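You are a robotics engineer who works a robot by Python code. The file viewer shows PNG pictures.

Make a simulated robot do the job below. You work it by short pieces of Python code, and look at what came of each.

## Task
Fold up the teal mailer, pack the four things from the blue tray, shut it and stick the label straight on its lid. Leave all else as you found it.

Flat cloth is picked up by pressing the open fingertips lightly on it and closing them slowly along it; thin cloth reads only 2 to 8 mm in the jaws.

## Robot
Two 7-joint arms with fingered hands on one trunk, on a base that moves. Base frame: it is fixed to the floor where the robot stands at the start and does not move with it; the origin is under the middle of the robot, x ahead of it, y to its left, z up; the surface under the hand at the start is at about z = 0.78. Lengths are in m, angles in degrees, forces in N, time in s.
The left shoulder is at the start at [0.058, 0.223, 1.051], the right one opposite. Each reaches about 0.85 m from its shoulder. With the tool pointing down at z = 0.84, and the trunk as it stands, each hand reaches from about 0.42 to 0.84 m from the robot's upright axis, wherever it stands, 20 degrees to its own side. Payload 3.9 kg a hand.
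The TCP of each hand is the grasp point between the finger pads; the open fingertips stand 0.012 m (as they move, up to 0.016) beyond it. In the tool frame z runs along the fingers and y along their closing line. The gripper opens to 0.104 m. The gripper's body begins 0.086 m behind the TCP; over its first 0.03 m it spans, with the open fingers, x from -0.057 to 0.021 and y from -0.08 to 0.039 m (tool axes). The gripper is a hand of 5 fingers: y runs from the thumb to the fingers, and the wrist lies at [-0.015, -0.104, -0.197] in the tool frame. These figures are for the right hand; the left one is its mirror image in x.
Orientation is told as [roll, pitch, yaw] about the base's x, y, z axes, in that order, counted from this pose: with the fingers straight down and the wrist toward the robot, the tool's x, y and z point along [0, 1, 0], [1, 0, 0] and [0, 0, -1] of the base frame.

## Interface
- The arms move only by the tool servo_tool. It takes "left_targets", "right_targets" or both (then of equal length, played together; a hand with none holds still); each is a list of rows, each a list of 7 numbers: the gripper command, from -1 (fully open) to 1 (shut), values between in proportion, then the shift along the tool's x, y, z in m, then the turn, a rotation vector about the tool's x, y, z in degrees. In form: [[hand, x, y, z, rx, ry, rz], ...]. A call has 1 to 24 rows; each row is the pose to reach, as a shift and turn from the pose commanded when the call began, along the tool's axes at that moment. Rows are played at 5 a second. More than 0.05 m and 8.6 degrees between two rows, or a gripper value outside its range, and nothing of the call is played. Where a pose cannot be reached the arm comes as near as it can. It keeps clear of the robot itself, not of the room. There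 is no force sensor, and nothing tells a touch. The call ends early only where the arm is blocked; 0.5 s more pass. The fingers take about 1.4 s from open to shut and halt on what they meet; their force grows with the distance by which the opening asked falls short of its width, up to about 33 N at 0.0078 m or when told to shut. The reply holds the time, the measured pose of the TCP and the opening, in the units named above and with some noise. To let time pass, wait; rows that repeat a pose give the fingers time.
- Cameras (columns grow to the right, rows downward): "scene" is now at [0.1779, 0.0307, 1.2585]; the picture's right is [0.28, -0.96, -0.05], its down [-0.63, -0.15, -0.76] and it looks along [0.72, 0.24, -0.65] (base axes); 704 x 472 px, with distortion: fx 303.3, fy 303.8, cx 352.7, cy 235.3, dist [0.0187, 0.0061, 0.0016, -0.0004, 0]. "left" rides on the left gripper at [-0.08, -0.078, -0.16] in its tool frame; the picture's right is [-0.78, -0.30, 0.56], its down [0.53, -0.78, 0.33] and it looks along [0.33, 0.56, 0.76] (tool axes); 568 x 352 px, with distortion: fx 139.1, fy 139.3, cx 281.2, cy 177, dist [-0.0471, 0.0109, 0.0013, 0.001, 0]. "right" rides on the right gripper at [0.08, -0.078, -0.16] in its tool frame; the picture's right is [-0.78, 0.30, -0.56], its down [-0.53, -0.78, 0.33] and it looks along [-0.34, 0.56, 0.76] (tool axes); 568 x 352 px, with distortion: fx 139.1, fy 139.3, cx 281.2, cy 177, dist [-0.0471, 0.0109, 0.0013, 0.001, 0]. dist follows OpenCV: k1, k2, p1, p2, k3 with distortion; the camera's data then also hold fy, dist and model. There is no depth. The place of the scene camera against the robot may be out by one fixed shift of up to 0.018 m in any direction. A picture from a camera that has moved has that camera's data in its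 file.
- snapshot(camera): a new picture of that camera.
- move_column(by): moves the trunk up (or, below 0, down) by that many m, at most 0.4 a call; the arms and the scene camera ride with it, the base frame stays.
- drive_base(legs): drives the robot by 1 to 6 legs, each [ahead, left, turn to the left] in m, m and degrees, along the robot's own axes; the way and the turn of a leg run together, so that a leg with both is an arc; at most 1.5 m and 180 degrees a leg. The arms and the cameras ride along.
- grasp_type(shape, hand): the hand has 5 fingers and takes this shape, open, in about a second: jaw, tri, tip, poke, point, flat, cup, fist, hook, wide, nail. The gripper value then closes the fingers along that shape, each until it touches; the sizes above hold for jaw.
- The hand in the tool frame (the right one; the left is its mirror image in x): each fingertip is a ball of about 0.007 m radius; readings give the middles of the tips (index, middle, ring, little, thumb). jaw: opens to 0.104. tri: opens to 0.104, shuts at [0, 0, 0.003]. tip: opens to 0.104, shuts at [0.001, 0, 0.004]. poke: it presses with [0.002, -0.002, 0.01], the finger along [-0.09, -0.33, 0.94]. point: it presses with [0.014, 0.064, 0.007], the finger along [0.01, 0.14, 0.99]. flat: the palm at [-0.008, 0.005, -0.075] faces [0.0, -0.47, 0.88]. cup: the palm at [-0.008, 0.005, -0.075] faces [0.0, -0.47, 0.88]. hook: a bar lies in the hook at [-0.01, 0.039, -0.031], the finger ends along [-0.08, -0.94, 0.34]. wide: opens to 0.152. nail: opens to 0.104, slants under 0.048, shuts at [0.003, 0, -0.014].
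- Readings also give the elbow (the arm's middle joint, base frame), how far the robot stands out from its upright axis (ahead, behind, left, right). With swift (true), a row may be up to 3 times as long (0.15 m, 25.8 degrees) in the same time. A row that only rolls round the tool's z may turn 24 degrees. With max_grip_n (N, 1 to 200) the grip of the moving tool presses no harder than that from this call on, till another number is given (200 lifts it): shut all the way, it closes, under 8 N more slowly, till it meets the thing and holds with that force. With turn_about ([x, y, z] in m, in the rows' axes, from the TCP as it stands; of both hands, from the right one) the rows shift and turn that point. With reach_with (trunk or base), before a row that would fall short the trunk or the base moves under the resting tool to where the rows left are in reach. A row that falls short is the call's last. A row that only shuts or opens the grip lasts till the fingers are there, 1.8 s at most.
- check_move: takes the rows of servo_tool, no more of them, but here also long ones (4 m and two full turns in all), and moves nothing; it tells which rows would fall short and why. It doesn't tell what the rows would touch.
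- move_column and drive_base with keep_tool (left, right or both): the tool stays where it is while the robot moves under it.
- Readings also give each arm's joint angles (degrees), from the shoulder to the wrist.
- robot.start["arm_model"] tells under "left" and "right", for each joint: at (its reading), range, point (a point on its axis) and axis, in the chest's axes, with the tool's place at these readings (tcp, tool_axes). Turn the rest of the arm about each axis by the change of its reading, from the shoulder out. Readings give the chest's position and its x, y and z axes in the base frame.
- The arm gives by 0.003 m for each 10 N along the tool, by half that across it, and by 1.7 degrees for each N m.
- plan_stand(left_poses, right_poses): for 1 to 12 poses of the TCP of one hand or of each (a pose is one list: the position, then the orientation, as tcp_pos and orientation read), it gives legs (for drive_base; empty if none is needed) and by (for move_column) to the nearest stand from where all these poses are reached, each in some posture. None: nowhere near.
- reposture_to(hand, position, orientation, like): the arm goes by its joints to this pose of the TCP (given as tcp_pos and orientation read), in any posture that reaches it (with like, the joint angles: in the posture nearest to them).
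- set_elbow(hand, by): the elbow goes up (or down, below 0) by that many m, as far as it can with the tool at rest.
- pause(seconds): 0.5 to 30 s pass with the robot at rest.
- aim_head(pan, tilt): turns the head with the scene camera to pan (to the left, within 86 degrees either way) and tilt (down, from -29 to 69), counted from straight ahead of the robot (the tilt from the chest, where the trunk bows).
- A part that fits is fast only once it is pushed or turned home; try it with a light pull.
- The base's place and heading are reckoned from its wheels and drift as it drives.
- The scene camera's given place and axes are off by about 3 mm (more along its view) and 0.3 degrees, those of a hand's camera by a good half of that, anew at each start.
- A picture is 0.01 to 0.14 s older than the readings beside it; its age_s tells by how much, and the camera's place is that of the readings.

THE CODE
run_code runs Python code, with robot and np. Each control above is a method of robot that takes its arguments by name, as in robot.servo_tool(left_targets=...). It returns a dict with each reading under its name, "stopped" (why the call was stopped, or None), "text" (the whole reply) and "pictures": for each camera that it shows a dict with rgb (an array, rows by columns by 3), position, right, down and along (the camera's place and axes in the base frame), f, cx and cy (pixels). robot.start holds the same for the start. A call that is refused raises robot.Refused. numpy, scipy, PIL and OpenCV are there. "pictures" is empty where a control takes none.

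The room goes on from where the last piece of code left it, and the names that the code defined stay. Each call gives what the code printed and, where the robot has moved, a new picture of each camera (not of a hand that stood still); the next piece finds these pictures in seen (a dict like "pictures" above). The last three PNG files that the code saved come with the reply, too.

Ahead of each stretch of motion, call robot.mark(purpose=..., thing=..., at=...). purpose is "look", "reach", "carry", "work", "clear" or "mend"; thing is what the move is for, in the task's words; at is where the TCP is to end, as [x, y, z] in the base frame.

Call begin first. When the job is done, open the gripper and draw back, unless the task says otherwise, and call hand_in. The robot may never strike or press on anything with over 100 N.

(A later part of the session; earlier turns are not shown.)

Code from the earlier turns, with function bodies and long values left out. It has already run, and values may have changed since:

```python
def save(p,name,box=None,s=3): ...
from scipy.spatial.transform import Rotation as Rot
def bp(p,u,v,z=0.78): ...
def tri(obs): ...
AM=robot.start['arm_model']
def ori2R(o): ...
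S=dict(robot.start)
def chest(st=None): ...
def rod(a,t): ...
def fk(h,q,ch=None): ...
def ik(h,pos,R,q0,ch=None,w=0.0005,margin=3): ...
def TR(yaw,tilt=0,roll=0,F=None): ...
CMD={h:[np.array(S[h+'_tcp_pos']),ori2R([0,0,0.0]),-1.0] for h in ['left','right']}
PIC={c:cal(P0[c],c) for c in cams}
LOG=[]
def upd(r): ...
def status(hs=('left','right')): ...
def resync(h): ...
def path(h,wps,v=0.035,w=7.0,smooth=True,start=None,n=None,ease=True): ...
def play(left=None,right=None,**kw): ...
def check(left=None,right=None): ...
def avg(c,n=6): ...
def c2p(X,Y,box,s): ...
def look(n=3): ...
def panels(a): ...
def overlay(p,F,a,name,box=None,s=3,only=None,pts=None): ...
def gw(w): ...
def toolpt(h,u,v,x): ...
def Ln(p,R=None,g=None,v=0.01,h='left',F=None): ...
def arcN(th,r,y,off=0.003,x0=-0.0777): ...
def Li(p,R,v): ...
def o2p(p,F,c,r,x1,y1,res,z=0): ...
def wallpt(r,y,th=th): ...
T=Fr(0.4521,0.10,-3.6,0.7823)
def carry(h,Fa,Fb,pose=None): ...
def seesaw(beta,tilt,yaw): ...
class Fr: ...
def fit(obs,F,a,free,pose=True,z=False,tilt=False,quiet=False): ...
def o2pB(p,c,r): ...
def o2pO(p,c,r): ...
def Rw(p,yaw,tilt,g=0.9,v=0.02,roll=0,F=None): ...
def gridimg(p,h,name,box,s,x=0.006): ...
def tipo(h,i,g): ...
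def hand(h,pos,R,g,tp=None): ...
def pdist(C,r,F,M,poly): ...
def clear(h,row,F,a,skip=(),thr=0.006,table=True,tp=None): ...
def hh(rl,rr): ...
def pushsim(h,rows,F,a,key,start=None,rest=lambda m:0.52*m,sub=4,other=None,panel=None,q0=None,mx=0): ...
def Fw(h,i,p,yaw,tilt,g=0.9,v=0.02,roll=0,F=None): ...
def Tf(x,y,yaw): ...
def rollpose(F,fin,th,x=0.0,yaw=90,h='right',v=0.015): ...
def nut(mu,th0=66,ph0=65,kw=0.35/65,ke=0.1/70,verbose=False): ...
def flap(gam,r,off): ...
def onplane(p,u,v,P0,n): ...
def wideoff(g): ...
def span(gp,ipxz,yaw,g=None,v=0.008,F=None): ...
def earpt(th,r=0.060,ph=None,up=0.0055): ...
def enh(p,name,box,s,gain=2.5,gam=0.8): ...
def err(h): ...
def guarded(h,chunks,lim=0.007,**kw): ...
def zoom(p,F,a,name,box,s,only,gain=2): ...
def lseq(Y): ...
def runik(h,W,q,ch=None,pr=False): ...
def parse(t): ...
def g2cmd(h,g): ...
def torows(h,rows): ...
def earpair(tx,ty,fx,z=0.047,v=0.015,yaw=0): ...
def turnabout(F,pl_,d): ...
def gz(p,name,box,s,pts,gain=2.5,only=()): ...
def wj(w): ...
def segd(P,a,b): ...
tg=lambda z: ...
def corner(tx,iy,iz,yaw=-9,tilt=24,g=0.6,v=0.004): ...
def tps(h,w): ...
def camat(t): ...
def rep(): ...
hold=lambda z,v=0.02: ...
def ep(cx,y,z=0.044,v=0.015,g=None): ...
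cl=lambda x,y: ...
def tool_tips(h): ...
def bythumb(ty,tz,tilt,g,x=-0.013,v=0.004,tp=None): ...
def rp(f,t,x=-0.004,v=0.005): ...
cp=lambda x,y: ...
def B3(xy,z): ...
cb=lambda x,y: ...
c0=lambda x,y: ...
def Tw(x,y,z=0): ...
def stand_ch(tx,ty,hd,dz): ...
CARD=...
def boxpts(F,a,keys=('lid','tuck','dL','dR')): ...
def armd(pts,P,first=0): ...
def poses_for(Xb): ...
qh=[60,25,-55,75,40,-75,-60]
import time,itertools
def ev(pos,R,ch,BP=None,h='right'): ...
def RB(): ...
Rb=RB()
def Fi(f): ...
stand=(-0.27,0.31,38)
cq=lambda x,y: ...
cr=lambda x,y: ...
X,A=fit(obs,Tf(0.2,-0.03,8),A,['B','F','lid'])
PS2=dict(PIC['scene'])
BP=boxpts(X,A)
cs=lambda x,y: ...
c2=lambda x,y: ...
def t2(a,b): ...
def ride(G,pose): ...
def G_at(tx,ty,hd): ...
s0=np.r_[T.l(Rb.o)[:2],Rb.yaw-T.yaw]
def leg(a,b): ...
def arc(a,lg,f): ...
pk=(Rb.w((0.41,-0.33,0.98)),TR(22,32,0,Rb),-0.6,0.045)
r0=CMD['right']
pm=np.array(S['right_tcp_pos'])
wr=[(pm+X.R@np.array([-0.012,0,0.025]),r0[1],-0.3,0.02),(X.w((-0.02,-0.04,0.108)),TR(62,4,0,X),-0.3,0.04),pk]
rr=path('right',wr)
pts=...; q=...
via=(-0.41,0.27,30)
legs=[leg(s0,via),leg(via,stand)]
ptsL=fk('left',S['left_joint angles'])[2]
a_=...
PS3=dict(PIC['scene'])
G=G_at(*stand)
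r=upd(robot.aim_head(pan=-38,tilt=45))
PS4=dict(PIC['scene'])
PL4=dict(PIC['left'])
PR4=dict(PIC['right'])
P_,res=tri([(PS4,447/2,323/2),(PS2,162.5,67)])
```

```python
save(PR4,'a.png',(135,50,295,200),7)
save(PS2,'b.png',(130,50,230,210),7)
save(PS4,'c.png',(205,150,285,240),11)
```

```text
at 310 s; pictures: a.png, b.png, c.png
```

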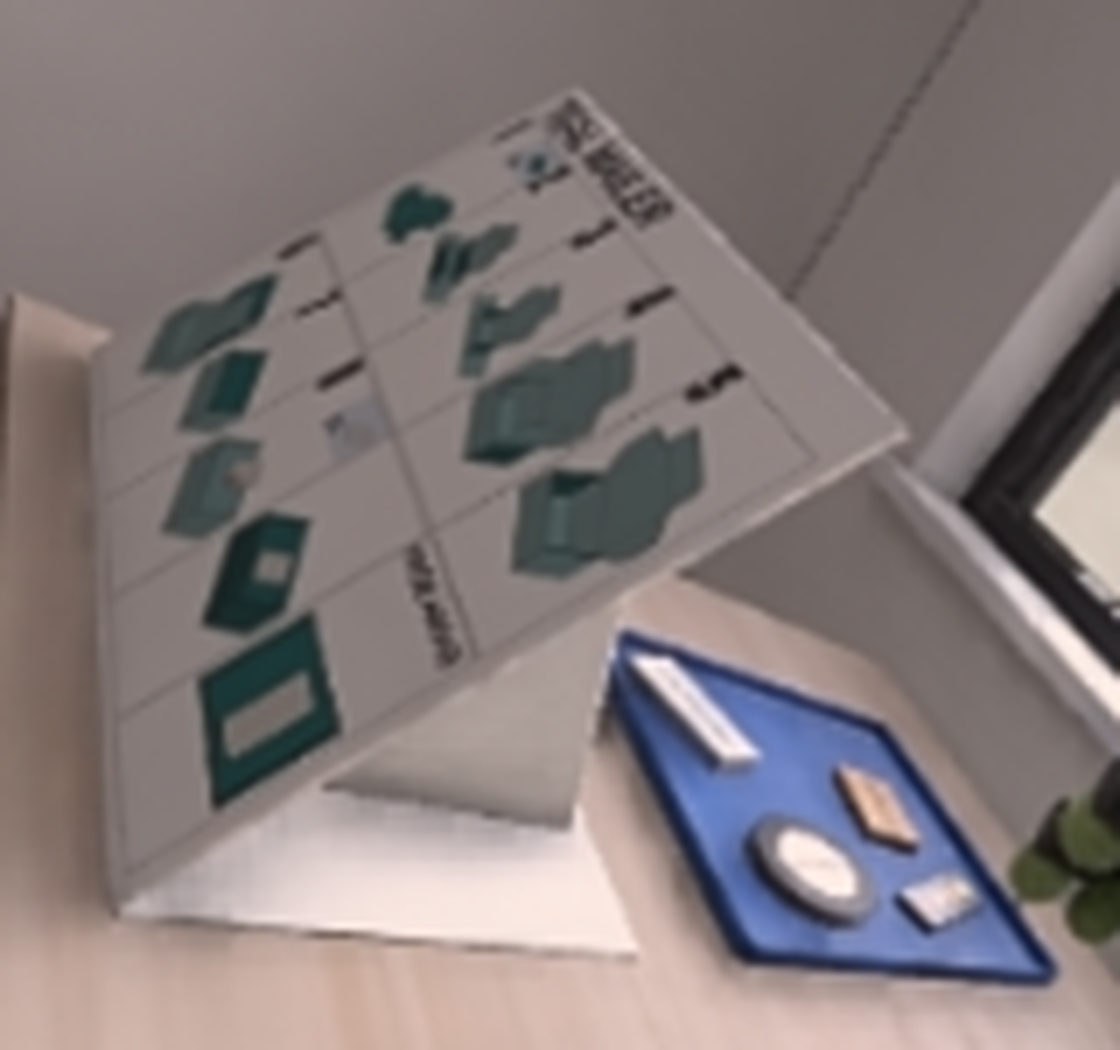

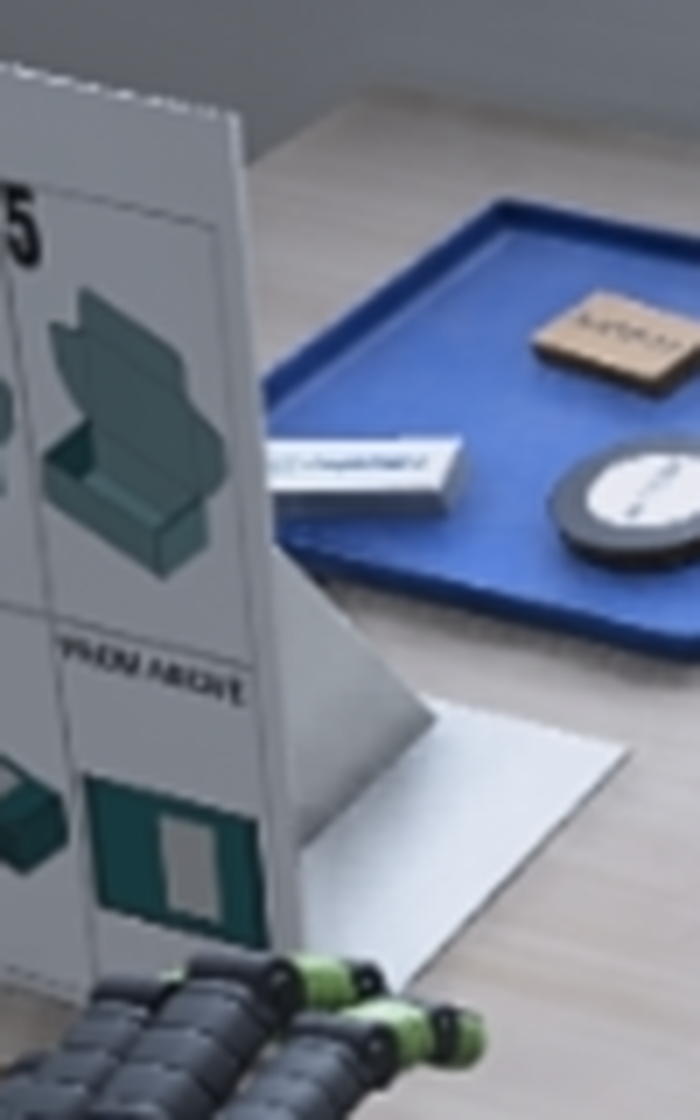

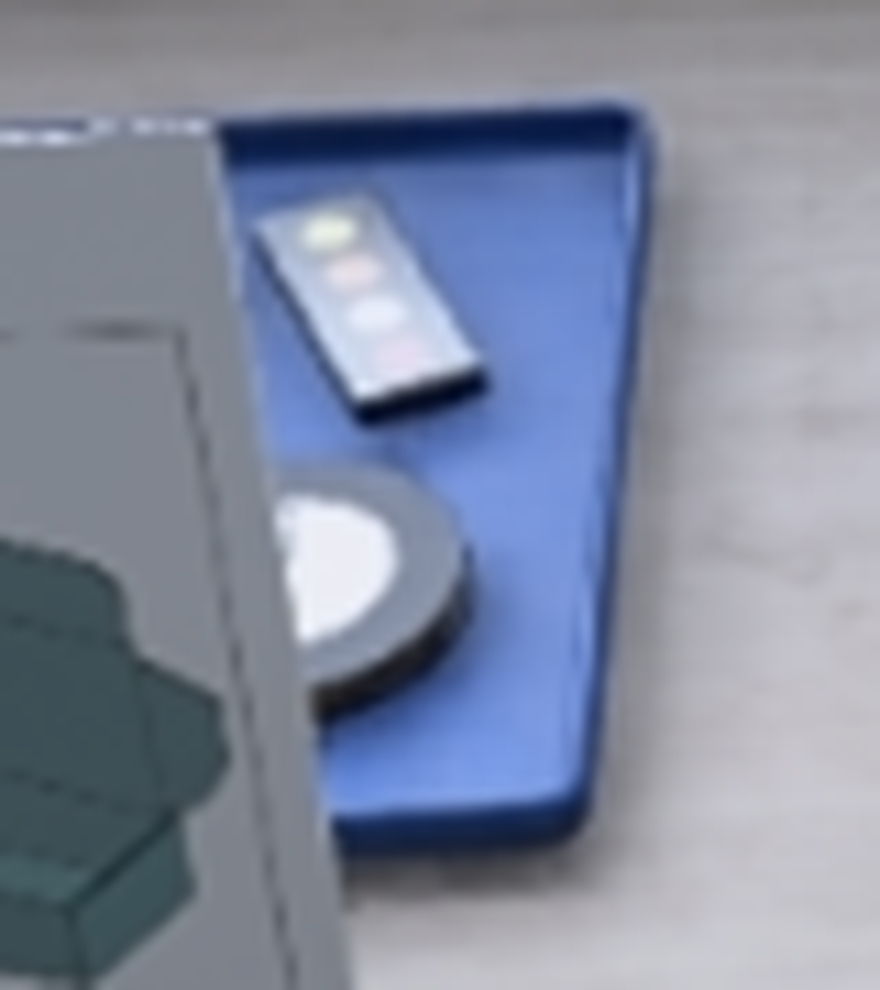

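```python
ca=lambda x,y:c2p(x,y,(135,50),7); cb=lambda x,y:c2p(x,y,(130,50),7); cc=lambda x,y:c2p(x,y,(205,150),11); cd=lambda x,y:c2p(x,y,(215,130),14)
def t3(*o):
    P,res=tri([(p,*uv) for p,uv in o]); return (T.l(P)+[0,0,0.003]).round(4).tolist(),res
print('card TR',t3((PS4,cc(216,125)),(PR4,ca(906,436))),t3((PS4,cc(216,125)),(PR4,ca(906,436)),(PS2,cb(236,113))))
print('pal FL',t3((PS4,cc(352,402)),(PR4,cd(680,668))),'FR',t3((PS4,cc(485,364)),(PR4,cd(752,732))),'BL',t3((PS4,cc(251,218)),(PR4,cd(790,625))))
print('tray BR',t3((PS4,cc(640,110)),(PR4,cd(985,815))),'FR',t3((PS4,cc(580,803)),(PR4,cd(378,785))))
def pl(p,uv,z): return T.l(bp(p,*uv,0.7793+z))[:2].round(4)
for z in (0.016,0.019):
    W=np.array([pl(PR4,cd(*q),z) for q in [(137,193),(216,195),(404,388),(325,403)]]); print('white',z,W.tolist(),np.linalg.norm(W-np.roll(W,1,0),axis=1).round(4))
print('white PS2',pl(PS2,cs(380,500),0.018),pl(PS2,cs(412,427),0.018))
print('foot',pl(PR4,ca(120,915),0.003),pl(PR4,ca(636,955),0.003),'prop',pl(PR4,ca(573,826),0.003))
```

```text
card TR ([0.1788, 0.4141, 0.2637], [[-0.1, 0.3], [0.2, -0.0]]) ([0.1801, 0.414, 0.2629], [[0.3, 0.3], [0.4, 0.6], [-1.1, -0.4]])
pal FL ([0.4354, 0.4839, 0.0125], [[-0.0, 0.2], [0.1, -0.0]]) FR ([0.4416, 0.4494, 0.0183], [[0.0, 0.0], [-0.0, 0.0]]) BL ([0.5194, 0.5203, 0.0133], [[-0.0, 0.2], [0.1, -0.0]])
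tray BR ([0.5422, 0.4153, 0.0254], [[-0.2, 0.7], [0.4, -0.1]]) FR ([0.2769, 0.4139, 0.014], [[0.0, 0.4], [0.3, -0.1]])
white 0.016 [[0.2962, 0.6769], [0.3331, 0.6951], [0.3728, 0.6039], [0.3303, 0.5809]] [0.1019 0.0411 0.0995 0.0483]
white 0.019 [[0.2926, 0.671], [0.3291, 0.689], [0.3683, 0.5988], [0.3263, 0.5761]] [0.1007 0.0407 0.0983 0.0477]
white PS2 [0.3272 0.5727] [0.3646 0.5884]
foot [0.0315 0.4151] [0.2182 0.416 ] prop [0.213  0.5037]
at 310 s; pictures: none, as the robot has not moved
```

```python
CARD=np.array([Tw(0.032+0.148*f,y,0.262*f) for f in np.linspace(0,1,14) for y in np.linspace(0.412,0.83,22)]+[Tw(0.214-0.08*f,y,0.18*f) for f in np.linspace(0,1,10) for y in (0.5,0.74)])
_,_,pts=fk('right',S['right_joint angles']); print(np.linalg.norm(np.diff(pts,axis=0),axis=1).round(3), T.l(pts).round(3), T.l(S['right_elbow']).round(3))
def swivel(pos,R,ch,q0,h='right',n=9,step=0.045):
    """postures along the null space, by elbow height"""
    rg=np.array(AM[h]['range']); q,e,ea,pts=ik(h,pos,R,q0,ch); out=[(q,e,pts)]
    for sg in (1,-1):
        qq=q.copy()
        for i in range(n):
            J=[]; p0_,R0_,pt0=fk(h,qq,ch)
            for j in range(7):
                d=np.zeros(7); d[j]=0.1; p1_,R1_,_=fk(h,qq+d,ch); J.append(np.r_[p1_-p0_,Rot.from_matrix(R1_@R0_.T).as_rotvec()*0.2])
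            nv=np.linalg.svd(np.array(J).T)[2][-1]
            if i==0: nv=nv*np.sign((fk(h,qq+nv,ch)[2][3]-pt0[3])[2])*sg
            else: nv=nv*np.sign(nv@prev)
            prev=nv; qq,e,ea,pts=ik(h,pos,R,qq+nv*22,ch)
            if e>0.002 or np.minimum(qq-rg[:,0],rg[:,1]-qq).min()<6: break
            out.append((qq,e,pts)) if sg>0 else out.insert(0,(qq,e,pts))
    return out
t0=time.time()
for st in [(-0.27,0.31,38,0.1),(-0.26,0.26,46,0.1)]:
    ch=stand_ch(*st); print(st)
    for nm,(x,y,yw,tl,ro) in dict(white=(0.336,0.615,21,-8,14),pad=(0.467,0.572,-3,0,8),tin=(0.361,0.487,60,0,0),pal=(0.483,0.485,113,0,-22)).items():
        o=swivel(Tw(x,y,0.01),TR(yw,tl,ro,T),ch,qh,n=4)
        print(' ',nm,'wrist',T.l(o[0][2][-1]).round(2))
        for q,e,pts in o: print('     ',q.round().astype(int),round(e*1000),'elbow',T.l(pts[3]).round(2),'card %.0f box %.0f'%(armd(pts,CARD)*100,armd(pts,BP)*100))
print(time.time()-t0)
```

```text
[0.07  0.098 0.23  0.099 0.206 0.055] [[-0.308  0.151  0.376]
 [-0.273  0.091  0.376]
 [-0.25  -0.     0.347]
 [-0.176 -0.207  0.278]
 [-0.107 -0.137  0.285]
 [ 0.006  0.033  0.311]
 [ 0.038  0.073  0.292]] [-0.171 -0.204  0.281]
(-0.27, 0.31, 38, 0.1)
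  white wrist [0.31 0.55 0.16]
      [ 50 -11   7  69 -10 -77  20] 0 elbow [0.05 0.35 0.13] card 1 box 27
      [ 50  -2  -7  69   1 -77  30] 0 elbow [0.08 0.32 0.13] card 4 box 23
      [ 52   6 -21  69  12 -76  40] 0 elbow [0.11 0.29 0.14] card 6 box 19
      [ 56  14 -35  69  23 -74  49] 0 elbow [0.15 0.27 0.16] card 8 box 15
      [ 62  20 -50  69  33 -69  58] 0 elbow [0.17 0.25 0.19] card 9 box 12
      [ 69  25 -65  69  42 -64  65] 0 elbow [0.2  0.24 0.22] card 9 box 10
      [ 77  27 -81  69  50 -58  72] 0 elbow [0.21 0.24 0.26] card 9 box 10
  pad wrist [0.39 0.54 0.16]
      [ 66 -12  30  43 -45 -58  37] 0 elbow [0.1  0.39 0.2 ] card 1 box 27
      [ 64  -6  14  43 -32 -62  43] 0 elbow [0.11 0.36 0.19] card 2 box 25
      [ 63  -1  -2  43 -20 -65  49] 0 elbow [0.13 0.34 0.19] card 5 box 22
      [ 64   5 -17  43  -7 -66  56] 0 elbow [0.15 0.32 0.19] card 7 box 19
      [ 66  10 -33  43   5 -66  62] 0 elbow [0.16 0.3  0.21] card 8 box 17
      [ 70  15 -49  43  17 -65  69] 0 elbow [0.18 0.29 0.22] card 9 box 15
      [ 75  18 -65  43  29 -63  75] 0 elbow [0.19 0.29 0.24] card 10 box 14
      [ 81  19 -81  43  41 -59  81] 0 elbow [0.2  0.28 0.27] card 10 box 15
      [ 86  19 -98  43  53 -55  85] 0 elbow [0.21 0.29 0.29] card 10 box 16
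  tin wrist [0.34 0.42 0.16]
      [ 44 -10  28  85   2 -86 -46] 0 elbow [0.04 0.33 0.11] card 6 box 21
      [ 41  -1  16  85  13 -85 -35] 0 elbow [0.06 0.28 0.1 ] card 10 box 18
      [ 39   9   4  85  23 -82 -24] 0 elbow [0.08 0.24 0.1 ] card 13 box 15
      [ 39  20  -9  85  32 -76 -14] 0 elbow [0.11 0.19 0.11] card 14 box 11
      [ 42  29 -22  85  41 -70  -5] 0 elbow [0.14 0.15 0.14] card 15 box 8
      [ 48  38 -36  85  48 -63   3] 0 elbow [0.17 0.13 0.17] card 15 box 5
      [ 56  44 -51  85  54 -55  10] 0 elbow [0.19 0.11 0.21] card 15 box 3
      [ 66  48 -67  85  59 -48  16] 0 elbow [0.21 0.11 0.24] card 15 box 4
      [ 76  50 -84  85  63 -42  21] 0 elbow [0.22 0.11 0.28] card 15 box 5
  pal wrist [0.47 0.4  0.16]
      [  68    9   35   35   16  -80 -113] 0 elbow [0.17 0.3  0.22] card 12 box 15
      [  66   13   20   35   30  -78 -108] 0 elbow [0.18 0.28 0.21] card 13 box 13
      [  65   17    5   35   45  -75 -104] 0 elbow [0.19 0.26 0.21] card 16 box 11
      [  65   22  -10   35   59  -71 -101] 0 elbow [0.19 0.24 0.21] card 17 box 9
      [ 67  26 -26  35  73 -67 -99] 0 elbow [0.2  0.22 0.22] card 19 box 8
      [ 70  30 -41  35  87 -62 -98] 0 elbow [0.21 0.21 0.24] card 20 box 7
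      [ 73  32 -57  35 101 -58 -98] 0 elbow [0.22 0.2  0.25] card 20 box 7
      [  78   34  -73   35  115  -54 -100] 0 elbow [0.22 0.2  0.27] card 21 box 8
      [  82   35  -88   35  129  -50 -102] 0 elbow [0.23 0.2  0.28] card 21 box 9
(-0.26, 0.26, 46, 0.1)
  white wrist [0.31 0.55 0.16]
      [ 52 -17  24  70 -22 -74  15] 0 elbow [0.04 0.37 0.15] card 0 box 29
      [ 50  -8  10  70 -12 -77  24] 0 elbow [0.06 0.34 0.13] card 2 box 26
      [ 49   0  -4  70  -1 -78  34] 0 elbow [0.1  0.31 0.13] card 5 box 21
      [ 51   9 -18  70  10 -77  44] 0 elbow [0.13 0.28 0.14] card 8 box 17
      [ 54  17 -32  70  21 -75  53] 0 elbow [0.17 0.26 0.16] card 9 box 13
      [ 60  24 -46  70  30 -71  62] 0 elbow [0.2  0.24 0.18] card 10 box 10
      [ 67  28 -62  70  39 -66  69] 0 elbow [0.22 0.23 0.22] card 10 box 8
      [ 76  31 -78  70  48 -60  76] 0 elbow [0.24 0.23 0.26] card 10 box 9
  pad wrist [0.39 0.54 0.16]
      [ 65  -9  32  46 -46 -60  40] 0 elbow [0.1  0.37 0.2 ] card 1 box 25
      [ 62  -3  16  46 -34 -64  46] 0 elbow [0.12 0.35 0.18] card 4 box 23
      [ 61   3   1  46 -21 -67  52] 0 elbow [0.14 0.33 0.18] card 6 box 20
      [ 62   9 -15  46  -9 -69  59] 0 elbow [0.16 0.31 0.19] card 9 box 17
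      [ 64  15 -30  46   3 -70  66] 0 elbow [0.18 0.29 0.2 ] card 10 box 15
      [ 68  20 -46  46  15 -69  73] 0 elbow [0.2  0.28 0.22] card 11 box 13
      [ 73  23 -62  46  27 -66  79] 0 elbow [0.22 0.27 0.24] card 12 box 12
      [ 79  25 -78  46  39 -63  85] 0 elbow [0.23 0.27 0.27] card 12 box 13
      [ 85  25 -95  46  50 -59  90] 0 elbow [0.23 0.28 0.29] card 12 box 15
  tin wrist [0.34 0.42 0.16]
      [ 43  -9  31  88   0 -86 -43] 0 elbow [0.04 0.32 0.11] card 7 box 20
      [ 39   0  19  88  10 -85 -32] 0 elbow [0.07 0.27 0.09] card 11 box 18
      [ 36  10   8  88  20 -82 -20] 0 elbow [0.1  0.22 0.09] card 13 box 14
      [ 36  21  -4  88  29 -77 -10] 0 elbow [0.13 0.18 0.1 ] card 15 box 10
      [ 38  31 -17  88  37 -71   0] 0 elbow [0.17 0.14 0.13] card 15 box 6
      [ 43  41 -31  88  44 -64   9] 0 elbow [0.2  0.12 0.16] card 15 box 3
      [ 51  48 -46  88  50 -57  16] 0 elbow [0.22 0.1  0.2 ] card 15 box 1
      [ 61  52 -62  88  54 -50  23] 0 elbow [0.24 0.1  0.24] card 15 box 3
      [ 71  54 -78  88  57 -44  29] 0 elbow [0.25 0.1  0.27] card 15 box 2
  pal wrist [0.47 0.4  0.16]
      [  62   11   35   46   19  -83 -107] 0 elbow [0.18 0.29 0.19] card 13 box 14
      [  59   16   21   46   33  -80 -102] 0 elbow [0.19 0.26 0.18] card 16 box 11
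      [ 58  22   6  46  47 -76 -96] 0 elbow [0.2  0.23 0.18] card 18 box 9
      [ 58  28  -9  46  60 -71 -92] 0 elbow [0.21 0.21 0.19] card 21 box 6
      [ 60  33 -24  46  73 -65 -90] 0 elbow [0.22 0.19 0.21] card 22 box 4
      [ 64  38 -40  46  86 -59 -89] 0 elbow [0.23 0.18 0.22] card 23 box 3
      [ 69  41 -56  46  99 -54 -89] 0 elbow [0.24 0.17 0.25] card 24 box 5
      [ 74  44 -72  46 112 -49 -91] 0 elbow [0.25 0.17 0.27] card 24 box 6
      [ 80  44 -87  46 125 -44 -94] 0 elbow [0.26 0.17 0.29] card 24 box 7
3.886063575744629
at 310 s; pictures: none, as the robot has not moved
```

```python
def best(pos,R,ch,zs=(0.36,0.41,0.46)):
    o=swivel(pos,R,ch,[80,35,-80,70,55,-55,0],n=5); E=np.array([T.l(x[2][3])[2] for x in o]); s=''
    for i in sorted(set(int(np.abs(E-z).argmin()) for z in zs)):
        q,e,pts=o[i]; s+='\n      %s e%.0f elbow %s card %.0f box %.0f'%(q.round().astype(int),e*1000,T.l(pts[3]).round(2),armd(pts,CARD)*100,armd(pts,BP)*100)
    return s
GG=dict(white=(Tw(0.336,0.615,0.01),TR(21,-8,14,T)),pad0=(Tw(0.467,0.572,0.01),TR(-3,0,8,T)),pad90=(Tw(0.467,0.572,0.01),TR(87,0,-10,T)),tin=(Tw(0.361,0.487,0.01),TR(70,0,0,T)),pal=(Tw(0.483,0.485,0.01),TR(113,0,-15,T)),mid=(Tw(0.16,0.22,0.11),TR(80,0,0,T)),box0=(X.w((0,0.04,0.1)),TR(0,0,0,X)),box90=(X.w((0,-0.04,0.01)),TR(90,0,0,X)))
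for st in [(-0.21,0.33,45,0.19),(-0.21,0.27,50,0.19)]:
    ch=stand_ch(*st); print(st,T.l(fk('right',qh,ch)[2][1]).round(2))
    for k,(pos,R) in GG.items(): print('  ',k,best(pos,R,ch))
```

```text
(-0.21, 0.33, 45, 0.19) [-0.01  0.21  0.46]
   white 
      [  82   36 -109   83   41  -46  104] e0 elbow [0.3  0.27 0.37] card 11 box 19
      [  91   33 -124   83   44  -40  114] e0 elbow [0.3 0.3 0.4] card 11 box 23
      [  98   27 -139   83   45  -33  126] e0 elbow [0.29 0.33 0.44] card 11 box 26
   pad0 
      [  84   32 -114   65   45  -53  114] e0 elbow [0.3  0.29 0.37] card 16 box 21
      [  92   28 -130   65   52  -47  121] e0 elbow [0.29 0.32 0.4 ] card 16 box 24
   pad90 
      [ 76  40 -97  55 106 -25 -43] e0 elbow [0.3  0.25 0.35] card 21 box 16
      [  90   35 -130   55  153  -15  -67] e0 elbow [0.3  0.28 0.4 ] card 21 box 21
   tin 
      [ 68  60 -94  93  52 -25  28] e0 elbow [0.29 0.13 0.36] card 17 box 8
      [  87   57 -121   93   41  -17   50] e0 elbow [0.31 0.16 0.41] card 17 box 14
      [  98   52 -138   93   20  -12   80] e0 elbow [0.31 0.19 0.44] card 17 box 17
   pal 
      [  76   49 -101   51  143  -39 -103] e0 elbow [0.3  0.2  0.36] card 25 box 13
      [  82   47 -115   51  158  -36 -110] e0 elbow [0.31 0.21 0.38] card 25 box 15
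   mid 
      [  68  120 -117  141   56   -8   -6] e1 elbow [ 0.1  -0.09  0.53] card 27 box 12
   box0 
      [  72  144 -136  132  -38  -19  122] e0 elbow [-0.03 -0.1   0.56] card 34 box 17
   box90 
      [ 121  143 -130   79  112  -78 -122] e0 elbow [-0.03 -0.1   0.35] card 34 box 8
      [ 112  136 -136   79  126  -69 -127] e0 elbow [ 0.   -0.11  0.4 ] card 34 box 8
(-0.21, 0.27, 50, 0.19) [-0.    0.17  0.46]
   white 
      [  83   33 -110   76   45  -45  105] e0 elbow [0.3  0.27 0.37] card 11 box 19
      [  91   30 -126   76   49  -39  114] e0 elbow [0.3  0.3  0.41] card 11 box 22
      [  98   24 -141   76   52  -31  124] e0 elbow [0.29 0.33 0.44] card 11 box 25
   pad0 
      [  84   29 -115   57   50  -52  113] e0 elbow [0.29 0.29 0.37] card 16 box 21
      [  91   26 -132   57   59  -46  118] e0 elbow [0.29 0.32 0.4 ] card 16 box 23
   pad90 
      [  81   37 -110   48  121  -21  -46] e0 elbow [0.3  0.25 0.37] card 21 box 17
      [  89   33 -130   48  154  -16  -64] e0 elbow [0.3  0.27 0.39] card 21 box 20
   tin 
      [ 67  58 -91  90  49 -28  33] e0 elbow [0.31 0.12 0.36] card 17 box 8
      [  87   55 -120   90   41  -19   55] e0 elbow [0.32 0.15 0.4 ] card 17 box 13
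      [  98   49 -139   90   21  -14   85] e0 elbow [0.32 0.19 0.44] card 17 box 18
   pal 
      [  75   48  -99   49  142  -37 -100] e0 elbow [0.31 0.19 0.36] card 27 box 12
      [  81   47 -113   49  156  -35 -106] e0 elbow [0.31 0.2  0.38] card 27 box 14
   mid 
      [  93  123 -133  141   62  -20  -12] e11 elbow [ 0.11 -0.14  0.46] card 27 box 10
   box0 
      [  73  144 -141  139  -33  -29  118] e0 elbow [-0.   -0.14  0.56] card 36 box 17
   box90 
      [-40  98 -67  89  56  63 -16] e0 elbow [ 0.27 -0.02  0.47] card 36 box 6
at 310 s; pictures: none, as the robot has not moved
```

```python
def bestL(pos,R,ch,q0=[90,45,-100,80,40,-40,60]):
    o=swivel(pos,R,ch,q0,h='left',n=8); c=np.array([armd(x[2],CARD) for x in o]); s=''
    for i in sorted(set([0,len(o)//3,2*len(o)//3,int(c.argmax()),len(o)-1])):
        q,e,pts=o[i]; s+='\n      %s e%.0f elbow %s card %.0f box %.0f'%(q.round().astype(int),e*1000,T.l(pts[3]).round(2),c[i]*100,armd(pts,BP)*100)
    return s
GL=dict(white=(Tw(0.333,0.625,0.01),TR(21,-8,14,T)),pad0=(Tw(0.467,0.572,0.01),TR(-3,0,10,T)),tin=(Tw(0.361,0.487,0.01),TR(30,0,0,T)),pal25=(Tw(0.483,0.485,0.01),TR(23,0,0,T)),pal113=(Tw(0.483,0.485,0.01),TR(113,0,-15,T)),mid=(Tw(0.25,0.28,0.11),TR(15,0,0,T)),box0=(X.w((0,0.04,0.1)),TR(0,0,0,X)),box0b=(X.w((0,-0.05,0.01)),TR(0,0,0,X)))
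for st in [(-0.22,0.08,-20,0.2),(-0.22,0.0,-10,0.2)]:
    ch=stand_ch(*st); print(st,T.l(fk('left',qh,ch)[2][1]).round(2))
    for k,(pos,R) in GL.items(): print('  ',k,bestL(pos,R,ch))
```

```text
(-0.22, 0.08, -20, 0.2) [-0.09  0.27  0.47]
   white 
      [ -5  57  13  73  36 -55  24] e0 elbow [-0.02  0.54  0.29] card 1 box 40
      [  5  80 -31  73  51 -37  49] e0 elbow [0.03 0.57 0.4 ] card 2 box 40
      [ 45  84 -81  73  53 -32  57] e0 elbow [0.05 0.56 0.43] card 3 box 40
      [  88   82 -130   73   55  -27   64] e0 elbow [0.07 0.56 0.44] card 4 box 40
   pad0 
      [ 40  30  49  46  13 -54 -48] e0 elbow [0.11 0.39 0.24] card 1 box 27
      [ 29  55 -11  46  58 -37 -16] e0 elbow [0.08 0.49 0.29] card 1 box 37
      [ 56  67 -80  46  94 -18  -6] e0 elbow [0.11 0.51 0.37] card 6 box 39
      [  82   64 -132   46  147   -8  -33] e0 elbow [0.14 0.49 0.41] card 9 box 38
   tin 
      [ -1  42  13  90  17 -61  48] e0 elbow [-0.04  0.49  0.23] card 1 box 28
      [  4  72 -25  90  26 -49  84] e0 elbow [0.02 0.56 0.36] card 0 box 28
      [ 56  80 -91  90  27 -42 103] e0 elbow [0.07 0.55 0.42] card 3 box 28
      [  97   76 -140   90   26  -38  117] e0 elbow [0.1  0.54 0.45] card 4 box 28
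   pal25 
      [ 34  26  29  58   4 -56   7] e0 elbow [0.09 0.37 0.21] card 3 box 24
      [ 31  49 -15  58  30 -48  38] e0 elbow [0.09 0.47 0.27] card 1 box 30
      [ 62  64 -84  58  50 -33  66] e0 elbow [0.13 0.5  0.37] card 7 box 31
      [  90   59 -137   58   59  -20   87] e0 elbow [0.17 0.47 0.42] card 11 box 31
   pal113 
      [ 59  19  38  26 -59 -74 115] e0 elbow [0.18 0.3  0.28] card 11 box 15
      [ 58  32 -23  26   0 -81 127] e0 elbow [0.18 0.35 0.29] card 6 box 20
      [ 70  39 -89  26  55 -74 139] e0 elbow [0.2  0.37 0.34] card 8 box 23
      [  81   35 -138   26   97  -65  142] e0 elbow [0.21 0.35 0.37] card 12 box 23
   mid 
      [ -3  32   2 134   5 -93  49] e0 elbow [-0.07  0.45  0.19] card 12 box 15
      [  9  67 -27 134  17 -85  88] e0 elbow [0.03 0.55 0.33] card 10 box 15
      [ 63  78 -90 134  21 -78 107] e0 elbow [0.09 0.54 0.42] card 10 box 15
      [ 106   73 -138  134   23  -74  118] e0 elbow [0.12 0.52 0.47] card 12 box 15
   box0 
      [  73   25  -98  120   29 -108  123] e0 elbow [0.21 0.29 0.33] card 14 box 14
      [  84   22 -110  120   37 -102  133] e0 elbow [0.23 0.27 0.38] card 19 box 13
      [  95   17 -121  120   45  -94  143] e0 elbow [0.24 0.24 0.43] card 24 box 14
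      [ 105   10 -132  120   51  -84  151] e0 elbow [0.23 0.2  0.49] card 29 box 15
   box0b 
      [ 14 -16 -32  91 -43 -84  59] e0 elbow [-0.09  0.16  0.16] card 31 box 17
      [  37    5  -65   91  -10 -100   89] e0 elbow [0.06 0.23 0.18] card 19 box 17
      [  66    9 -100   91   23  -96  120] e0 elbow [0.18 0.21 0.28] card 20 box 11
      [  93   -5 -135   91   53  -75  147] e0 elbow [0.2  0.12 0.42] card 31 box 12
(-0.22, 0.0, -10, 0.2) [-0.12  0.21  0.47]
   white 
      [ 34  36  33  49   8 -58 -20] e0 elbow [0.03 0.39 0.24] card 1 box 31
      [ 29  55 -11  49  41 -49   5] e0 elbow [0.   0.46 0.3 ] card 0 box 38
      [ 58  69 -81  49  72 -32  22] e0 elbow [0.03 0.49 0.38] card 2 box 39
      [  86   65 -134   49   95  -20   26] e0 elbow [0.07 0.47 0.42] card 4 box 39
   pad0 
      [ 67  44 -89   7 136 -28 -57] e14 elbow [0.12 0.38 0.33] card 3 box 29
   tin 
      [ 20  28  22  75  12 -61  16] e0 elbow [-0.03  0.36  0.19] card 1 box 27
      [ 19  57 -19  75  30 -49  51] e0 elbow [-0.03  0.47  0.29] card 1 box 28
      [ 59  71 -86  75  38 -35  80] e0 elbow [0.02 0.49 0.39] card 1 box 28
      [  93   66 -136   75   37  -27  103] e0 elbow [0.07 0.47 0.44] card 3 box 28
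   pal25 
      [ 60  22  53  29 -19 -42 -16] e0 elbow [0.13 0.3  0.29] card 8 box 19
      [ 54  36 -13  29  30 -40  10] e0 elbow [0.11 0.36 0.29] card 2 box 25
      [ 67  46 -82  29  76 -28  26] e0 elbow [0.12 0.39 0.34] card 4 box 28
      [  80   43 -130   29  118  -18   23] e0 elbow [0.14 0.38 0.37] card 8 box 28
   pal113 
      [ 71  26 -59   7  26 -63 125] e19 elbow [0.16 0.29 0.33] card 11 box 18
   mid 
      [  2  31   5 127  12 -87  36] e0 elbow [-0.11  0.38  0.19] card 14 box 15
      [ 12  67 -25 127  23 -75  74] e0 elbow [-0.05  0.5   0.33] card 12 box 15
      [ 66  78 -89 127  25 -67  93] e0 elbow [0.   0.51 0.42] card 13 box 15
      [ 109   74 -137  127   25  -62  105] e0 elbow [0.03 0.5  0.47] card 13 box 15
   box0 
      [  50   29  -75  124    9 -109   94] e0 elbow [0.09 0.31 0.24] card 12 box 17
      [  73   30 -100  124   25 -102  115] e0 elbow [0.16 0.31 0.33] card 13 box 16
      [  96   21 -124  124   38  -90  136] e0 elbow [0.2  0.26 0.44] card 23 box 15
      [ 106   13 -134  124   43  -81  146] e0 elbow [0.2  0.22 0.49] card 30 box 16
   box0b 
      [  9 -13 -33  98 -40 -80  49] e0 elbow [-0.13  0.13  0.15] card 36 box 17
      [ 34   9 -65  98 -11 -96  82] e0 elbow [0.02 0.22 0.17] card 21 box 17
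      [  65   13 -101   98   19  -93  115] e0 elbow [0.14 0.22 0.28] card 20 box 13
      [  94   -3 -136   98   45  -74  145] e0 elbow [0.19 0.12 0.42] card 32 box 12
at 310 s; pictures: none, as the robot has not moved
```

```python
Y=Tf(0.325,-0.015,4); BPY=boxpts(Y,A)
def best(pos,R,ch,zs=(0.2,0.29),BP_=None):
    o=swivel(pos,R,ch,[65,35,-60,70,45,-55,0],n=4); E=np.array([T.l(x[2][3])[2] for x in o]); s=''
    for i in sorted(set(int(np.abs(E-z).argmin()) for z in zs)):
        q,e,pts=o[i]; s+='\n      %s e%.0f elbow %s card %.0f box %.0f'%(q.round().astype(int),e*1000,T.l(pts[3]).round(2),armd(pts,CARD)*100,armd(pts,BPY)*100)
    return s
GG=dict(white=(Tw(0.336,0.615,0.01),TR(21,-8,14,T)),pad0=(Tw(0.467,0.572,0.01),TR(-3,0,8,T)),tin=(Tw(0.361,0.487,0.01),TR(70,0,0,T)),pal=(Tw(0.483,0.485,0.01),TR(113,0,-15,T)),mid=(Tw(0.29,0.24,0.11),TR(45,0,0,T)),box0=(Y.w((0,0.04,0.1)),TR(0,0,0,Y)),box0b=(Y.w((0,-0.05,0.01)),TR(0,0,0,Y)),box90=(Y.w((0,-0.04,0.01)),TR(90,0,0,Y)))
for st in [(-0.24,0.29,42,0.1),(-0.24,0.24,42,0.1)]:
    ch=stand_ch(*st); print(st,T.l(fk('right',qh,ch)[2][1]).round(2))
    for k,(pos,R) in GG.items(): print('  ',k,best(pos,R,ch))
print([T.l(np.array(q)).round(3) for q in [(0.787,-0.135,0.78),(0.7537,-0.1599,0.852),(0.8673,-0.1375,0.854),(0.8776,-0.2125,0.856)]])
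print([T.l(bp(PS3,*c2p(*q,(200,30),3.5),z)).round(3) for q,z in [((856,523),0.7793),((1012,531),0.7793),((866,362),0.852),((1020,368),0.852)]])
```

```text
(-0.24, 0.29, 42, 0.1) [-0.05  0.16  0.37]
   white 
      [ 66  28 -62  76  37 -68  71] e0 elbow [0.23 0.23 0.21] card 11 box 19
      [ 84  31 -93  76  52 -56  85] e0 elbow [0.26 0.24 0.29] card 11 box 19
   pad0 
      [ 66  21 -50  55  17 -72  75] e0 elbow [0.22 0.27 0.21] card 13 box 21
      [ 87  26 -98  55  49 -61  95] e0 elbow [0.26 0.27 0.3 ] card 14 box 21
   tin 
      [ 47  44 -39  90  55 -60  -1] e0 elbow [0.22 0.11 0.18] card 17 box 14
      [ 77  54 -87  90  68 -38  14] e0 elbow [0.26 0.1  0.29] card 17 box 13
   pal 
      [ 61  24  -7  43  56 -78 -91] e0 elbow [0.22 0.23 0.2 ] card 19 box 14
      [ 81  40 -85  43 122 -53 -91] e0 elbow [0.27 0.18 0.29] card 24 box 11
   mid 
      [ 133  111 -130  134   59  -59   29] e0 elbow [ 0.1  -0.12  0.3 ] card 24 box 17
   box0 
      [ 131  139 -113  127   53  -70   29] e0 elbow [-0.04 -0.14  0.24] card 35 box 17
      [ 116  135 -110  127   54  -59   38] e0 elbow [-0.04 -0.16  0.3 ] card 35 box 17
   box0b 
      [  47  118 -103  108  150   13  -33] e0 elbow [ 0.09 -0.12  0.47] card 35 box 17
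   box90 
      [ 152  128 -123   71   94  -98  -98] e0 elbow [ 0.05 -0.11  0.21] card 35 box 8
      [ 126  118 -127   71  121  -79 -103] e0 elbow [ 0.06 -0.14  0.3 ] card 35 box 8
(-0.24, 0.24, 42, 0.1) [-0.05  0.11  0.37]
   white 
      [ 64  15 -50  64  28 -70  62] e0 elbow [0.2  0.24 0.19] card 10 box 22
      [ 86  21 -97  64  57 -53  83] e0 elbow [0.25 0.24 0.29] card 10 box 20
   pad0 
      [ 66  -1  -9  37 -19 -66  59] e0 elbow [0.16 0.31 0.2 ] card 7 box 28
      [ 84  14 -89  37  46 -60  86] e0 elbow [0.22 0.28 0.28] card 11 box 23
   tin 
      [ 59  41 -55  83  57 -54   5] e0 elbow [0.24 0.1  0.21] card 17 box 13
      [ 79  46 -87  83  68 -40  15] e0 elbow [0.27 0.1  0.28] card 17 box 12
   pal 
      [ 70  14  10  29  36 -76 -98] e0 elbow [0.22 0.24 0.23] card 17 box 15
      [ 86  29 -99  29 138 -53 -96] e0 elbow [0.26 0.2  0.3 ] card 23 box 12
   mid 
      [ 126   96 -129  134   53  -55   46] e0 elbow [ 0.16 -0.14  0.35] card 24 box 17
   box0 
      [ 145  139 -122  131   45  -81   32] e0 elbow [-0.01 -0.16  0.19] card 38 box 17
      [ 114  128 -113  131   48  -62   51] e0 elbow [ 0.   -0.21  0.31] card 38 box 17
   box0b 
      [ 121  137 -125  114   48  -45   32] e0 elbow [-0.05 -0.2   0.28] card 38 box 17
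   box90 
      [ 149  128 -128   80   99  -90  -90] e0 elbow [ 0.05 -0.16  0.22] card 38 box 8
      [ 121  116 -128   80  123  -71  -97] e0 elbow [ 0.07 -0.19  0.31] card 38 box 8
[array([ 0.349, -0.214, -0.002]), array([ 0.317, -0.24 ,  0.07 ]), array([ 0.429, -0.211,  0.072]), array([ 0.444, -0.285,  0.074])]
[array([ 0.345, -0.211, -0.003]), array([ 0.375, -0.325, -0.003]), array([ 0.443, -0.185,  0.07 ]), array([ 0.474, -0.298,  0.07 ])]
at 310 s; pictures: none, as the robot has not moved
```

```python
def jac(h,q,ch):
    m=AM[h]; cp,cR=ch; R=np.eye(3); t=np.zeros(3); ax=[];pt=[]
    for i in range(7):
        a=np.array(m['axis'][i]); a=a/np.linalg.norm(a); p=np.array(m['point'][i]); ax.append(R@a); pt.append(R@p+t)
        Ri=rod(a,np.radians(q[i]-m['at'][i])); t=R@(p-Ri@p)+t; R=R@Ri
    pos=R@np.array(m['tcp'])+t; Rt=R@np.array(m['tool_axes']).T; ax=np.array(ax); pt=np.array(pt)
    J=np.r_[(np.cross(ax,pos-pt)@cR.T).T,(ax@cR.T).T]
    return cR@pos+cp,cR@Rt,pt@cR.T+cp,J
def track(h,rows,q,ch,Wt=np.ones(7),k=0.0,qr=None,it=4):
    q=np.array(q,float); rg=np.array(AM[h]['range']); mid=rg.mean(1) if qr is None else qr; out=[]
    for r in rows:
        for j in range(it):
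            p,R,pts,J=jac(h,q,ch); e=np.r_[r[0]-p,Rot.from_matrix(r[1]@R.T).as_rotvec()]
            Ji=(J/Wt).T@np.linalg.inv((J/Wt)@J.T+1e-6*np.eye(6)); dq=np.degrees(Ji@e)
            if j==0: dq+=(np.eye(7)-Ji@J)@(k*(mid-q))
            q=np.clip(q+dq*min(1,25/max(np.abs(dq).max(),1e-9)),rg[:,0]+2,rg[:,1]-2)
        p,R,pts,J=jac(h,q,ch); out.append((q.copy(),np.linalg.norm(r[0]-p),pts))
    return out
D=[parse(t) for t in LOG]; cases=[]
for d0,d1 in zip(D[:-1],D[1:]):
    if np.abs(np.array(d0['robot x, y, heading'])-d1['robot x, y, heading']).max()>0.01 or abs(d0['chest position'][2]-d1['chest position'][2])>0.01: continue
    for h_ in ('left','right'):
        a0=(np.array(d0[h_+'_tcp_pos']),ori2R(d0[h_+'_orientation']),0); a1=(np.array(d1[h_+'_tcp_pos']),ori2R(d1[h_+'_orientation']),0)
        if np.linalg.norm(a0[0]-a1[0])>0.1: cases.append((h_,path(h_,[a1],start=a0),d0[h_+'_joint angles'],d1[h_+'_joint angles'],(np.array(d1['chest position']),np.array(d1['chest axes']).T),d1['time']))
print(len(cases))
def score(**kw):
    return np.array([(track(h_,rows,q0,ch,**kw)[-1][2][3]-jac(h_,q1,ch)[2][3])[2] for h_,rows,q0,q1,ch,t in cases])
for nm,kw in dict(minnorm={},shoulder=dict(Wt=np.array([3,3,2,2,1,1,1.])),wrist=dict(Wt=np.array([1,1,1,1,3,3,3.])),mid02=dict(k=0.02),mid05=dict(k=0.05)).items():
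    s=score(**kw); print(nm,'rms %.3f'%np.sqrt((s**2).mean()),(s*100).round().astype(int))
```

```text
38
minnorm rms 0.012 [ 0  0  0  1 -1  0  0  0 -2  0  0  0  0  0  0  0  0  0  1  0  0  0  1 -1
  0 -4 -2  0 -1  3 -2  0 -2  0  0  0  0  1]
shoulder rms 0.032 [-1  0 -1 -2  2 -1  0  0 -2  0  0  0  0  0  0  0  1 -1 -1  2 -2 -2  0  0
 -1 -5 -2 -1  0  2 -1  1 -3 -3  0  6  0 16]
wrist rms 0.046 [  1   0   0   5  -2   1   0   0  -1  -1   0   0   0   0   0  -1   0   1
   5  -1   1  19   1  -2   1  -3  -3   0  -2   5  -4   0  -2   2   0 -15
   0  -9]
mid02 rms 0.022 [ 0  0 -1  0 -2  0  0  0 -2 -1  0  0 -1  0 -1 -1  0  0  2  0 -1  0  0 -2
  0 -6 -6 -3 -5  0 -6 -1  0  0 -1 -6  0  0]
mid05 rms 0.041 [  0   0  -1  -1  -2  -1   0  -1  -3  -3  -1  -1  -2  -1  -2  -1   0  -1
   2  -1  -3   0  -1  -3   0  -8 -11  -6 -10  -4 -10  -3   2  -1  -1 -12
  -1  -2]
at 310 s; pictures: none, as the robot has not moved
```

```python
p=PS4; cq=lambda x,y:(x/2,y/2)
save(PS4,'a.png',(340,90,520,290),6)
def hd_(h,row,F,a):
    C,r_,L=hand(h,*row[:3]); dB=min((pdist(C,r_,F,M,poly)[0].min(),k) for k,(M,poly) in panels(a).items() if k!='base' and not k.startswith('slot')); dC=(np.linalg.norm(C[:,None]-CARD[None],axis=2)-r_[:,None]).min(); return dB,dC
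def sim(h,rows,q,ch,F,a,pr=False,name=''):
    BP_=boxpts(F,a); o=track(h,rows,q,ch); rg=np.array(AM[h]['range']); res=[]
    for r,(q,e,pts) in zip(rows,o):
        dB,dC=hd_(h,r,F,a); mg=np.minimum(q-rg[:,0],rg[:,1]-q); res.append((e*1000,mg.min(),armd(pts,CARD)*100,armd(pts,BP_)*100,dB[0]*1000,dC*100,T.l(pts[3])[2]*100))
        if pr: print(T.l(r[0]).round(3),q.round().astype(int),'e%.0f m%.0f arm-card %.0f arm-lid %.0f hand-box %.0f hand-card %.0f elbowz %.0f'%res[-1],dB[1])
    res=np.array(res); Q=np.array([x[0] for x in o]); print(name,len(rows),'rows e%.0f margin %.0f arm-card %.0f arm-lid %.0f hand-box %.0fmm hand-card %.0f'%(res[:,0].max(),*res[:,1:6].min(0)),'elbow z %.0f..%.0f'%(res[:,6].min(),res[:,6].max()),'dq %.0f'%np.abs(np.diff(Q,axis=0)).max(),q.round().astype(int))
    return q
Rb=RB(); chn=chest()
Y=Tf(0.30,-0.008,5)
def pushpose(F,x,z=0.04,v=0.02,y=0.005): return Fw('right',1,(x,y-0.0085,z),0,38,0.6,v,F=F)
wp=[Fw('right',1,(-0.125,0.07,0.13),18,35,0.2,0.04),pushpose(X,-0.104,0.05,0.035),pushpose(X,-0.088,0.04,0.012),pushpose(X,-0.091+0.108,0.04,0.02)]
rp_=path('right',wp); q=sim('right',rp_,S['right_joint angles'],chn,X,A,name='push')
up=(Tw(0.135,0.11,0.17),TR(35,15,0,T),-0.6,0.04)
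ru=path('right',[pushpose(X,-0.008,0.06,0.025),up],start=rp_[-1]); q=sim('right',ru,q,chn,Y,A,name='up'); qup=q
def cycle(st,q,pr=False):
    G=G_at(*st); ch=(G.w(Rb.l(chn[0])),G.R@Rb.R.T@chn[1]); cur=ride(G,up); print(st,'hand after drive',T.l(cur[0]).round(3))
    for nm,pk_,pl_ in [('tin',(0.361,0.487,55,0),(0.0,-0.048,10,0)),('white',(0.333,0.622,36,6),(0,0.035,15,6)),('pad',(0.467,0.572,5,0),(0,-0.048,8,0)),('pal',(0.483,0.485,113,-10),(0,0.045,0,-10))]:
        P=lambda z,dx=0,dy=0,v=0.045:(Tw(pk_[0]+dx,pk_[1]+dy,z),TR(pk_[2],0,pk_[3],T),-0.5,v)
        Qp=lambda z,v=0.045:(Y.w((pl_[0],pl_[1],z)),TR(pl_[2],0,pl_[3],Y),-0.5,v)
        mid=(Tw(0.29,0.24,0.11),TR(0.5*(pk_[2]+pl_[2]+5),0,0,T),-0.5,0.045); mid2=(Tw(0.39,0.46,0.07),TR(max(pk_[2],45),0,pk_[3],T),-0.5,0.045)
        r1=path('right',([Qp0(0.11),mid] if nm!='tin' else [])+([mid2] if nm=='white' else [])+[P(0.05,0.02*(nm=='white'),-0.01),P(0.012)],start=cur); q=sim('right',r1,q,ch,Y,A,pr,nm+' reach')
        r2=path('right',[P(0.05,0.02*(nm=='white'),-0.01)]+([mid2] if nm=='white' else [])+[mid,Qp(0.11),Qp(0.015)],start=r1[-1]); q=sim('right',r2,q,ch,Y,A,pr,nm+' carry'); cur=r2[-1]
        Qp0=lambda z,pl_=pl_:(Y.w((pl_[0],pl_[1],z)),TR(pl_[2],0,pl_[3],Y),-0.5,0.045)
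for st in [(-0.24,0.33,35),(-0.24,0.29,42)]: cycle(st,qup)
```

```text
push 17 rows e41 margin 2 arm-card 38 arm-lid 24 hand-box -16mm hand-card 19 elbow z 9..26 dq 9 [-21  19  39 109  44 -25 -15]
up 8 rows e0 margin 14 arm-card 40 arm-lid 34 hand-box 9mm hand-card 26 elbow z 9..17 dq 10 [-13  48  36 129  58 -73   6]
(-0.24, 0.33, 35) hand after drive [0.314 0.211 0.17 ]
tin reach 9 rows e0 margin 16 arm-card 13 arm-lid 14 hand-box 41mm hand-card 4 elbow z 15..19 dq 14 [ 40  28 -31  83  38 -67   4]
tin carry 17 rows e0 margin 16 arm-card 13 arm-lid 15 hand-box 15mm hand-card 4 elbow z 16..23 dq 16 [-37  37  56 103  60 -63 -12]
white reach 20 rows e0 margin 14 arm-card 7 arm-lid 13 hand-box 17mm hand-card 5 elbow z 17..27 dq 23 [ 52  12 -44  67  23 -65  37]
white carry 18 rows e4 margin 14 arm-card 7 arm-lid 13 hand-box 18mm hand-card 5 elbow z 18..29 dq 32 [-40  42  48 109  64 -58  -2]
pad reach 17 rows e7 margin 11 arm-card 5 arm-lid 16 hand-box 23mm hand-card 5 elbow z 18..32 dq 41 [ 68   3 -44  25  11 -59  54]
pad carry 19 rows e0 margin 12 arm-card 7 arm-lid 16 hand-box 14mm hand-card 5 elbow z 18..29 dq 28 [-43  40  54 104  61 -58  -6]
pal reach 19 rows e258 margin 2 arm-card 23 arm-lid 9 hand-box 14mm hand-card 15 elbow z 21..47 dq 21 [ -64  145   47   49  162  -48 -101]
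pal carry 20 rows e234 margin 2 arm-card 24 arm-lid 9 hand-box 15mm hand-card 15 elbow z 45..60 dq 12 [-47 137 -36 122 162  42  -9]
(-0.24, 0.29, 42) hand after drive [0.324 0.24  0.17 ]
tin reach 8 rows e0 margin 16 arm-card 14 arm-lid 13 hand-box 66mm hand-card 4 elbow z 15..18 dq 15 [ 37  31 -28  85  36 -67   9]
tin carry 17 rows e0 margin 11 arm-card 13 arm-lid 14 hand-box 15mm hand-card 4 elbow z 16..22 dq 15 [-42  29  61 109  58 -64  -8]
white reach 20 rows e0 margin 10 arm-card 8 arm-lid 12 hand-box 17mm hand-card 5 elbow z 18..26 dq 19 [ 52  15 -42  66  22 -66  41]
white carry 18 rows e3 margin 10 arm-card 8 arm-lid 12 hand-box 18mm hand-card 5 elbow z 19..33 dq 30 [-47  35  52 115  60 -57   3]
pad reach 17 rows e245 margin 2 arm-card 11 arm-lid 16 hand-box 23mm hand-card 5 elbow z 21..48 dq 33 [-64 145  37  63  77 -43 100]
pad carry 19 rows e233 margin 2 arm-card 11 arm-lid 16 hand-box 14mm hand-card 5 elbow z 43..55 dq 26 [  55  119 -108  110    0  -10  105]
pal reach 19 rows e165 margin 2 arm-card 23 arm-lid 9 hand-box 14mm hand-card 15 elbow z 46..55 dq 13 [-64 145  22  54  16  46  64]
pal carry 20 rows e147 margin 2 arm-card 24 arm-lid 9 hand-box 15mm hand-card 15 elbow z 46..55 dq 14 [ 20 109 -73 126  11 -47 111]
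at 310 s; pictures: a.png
```

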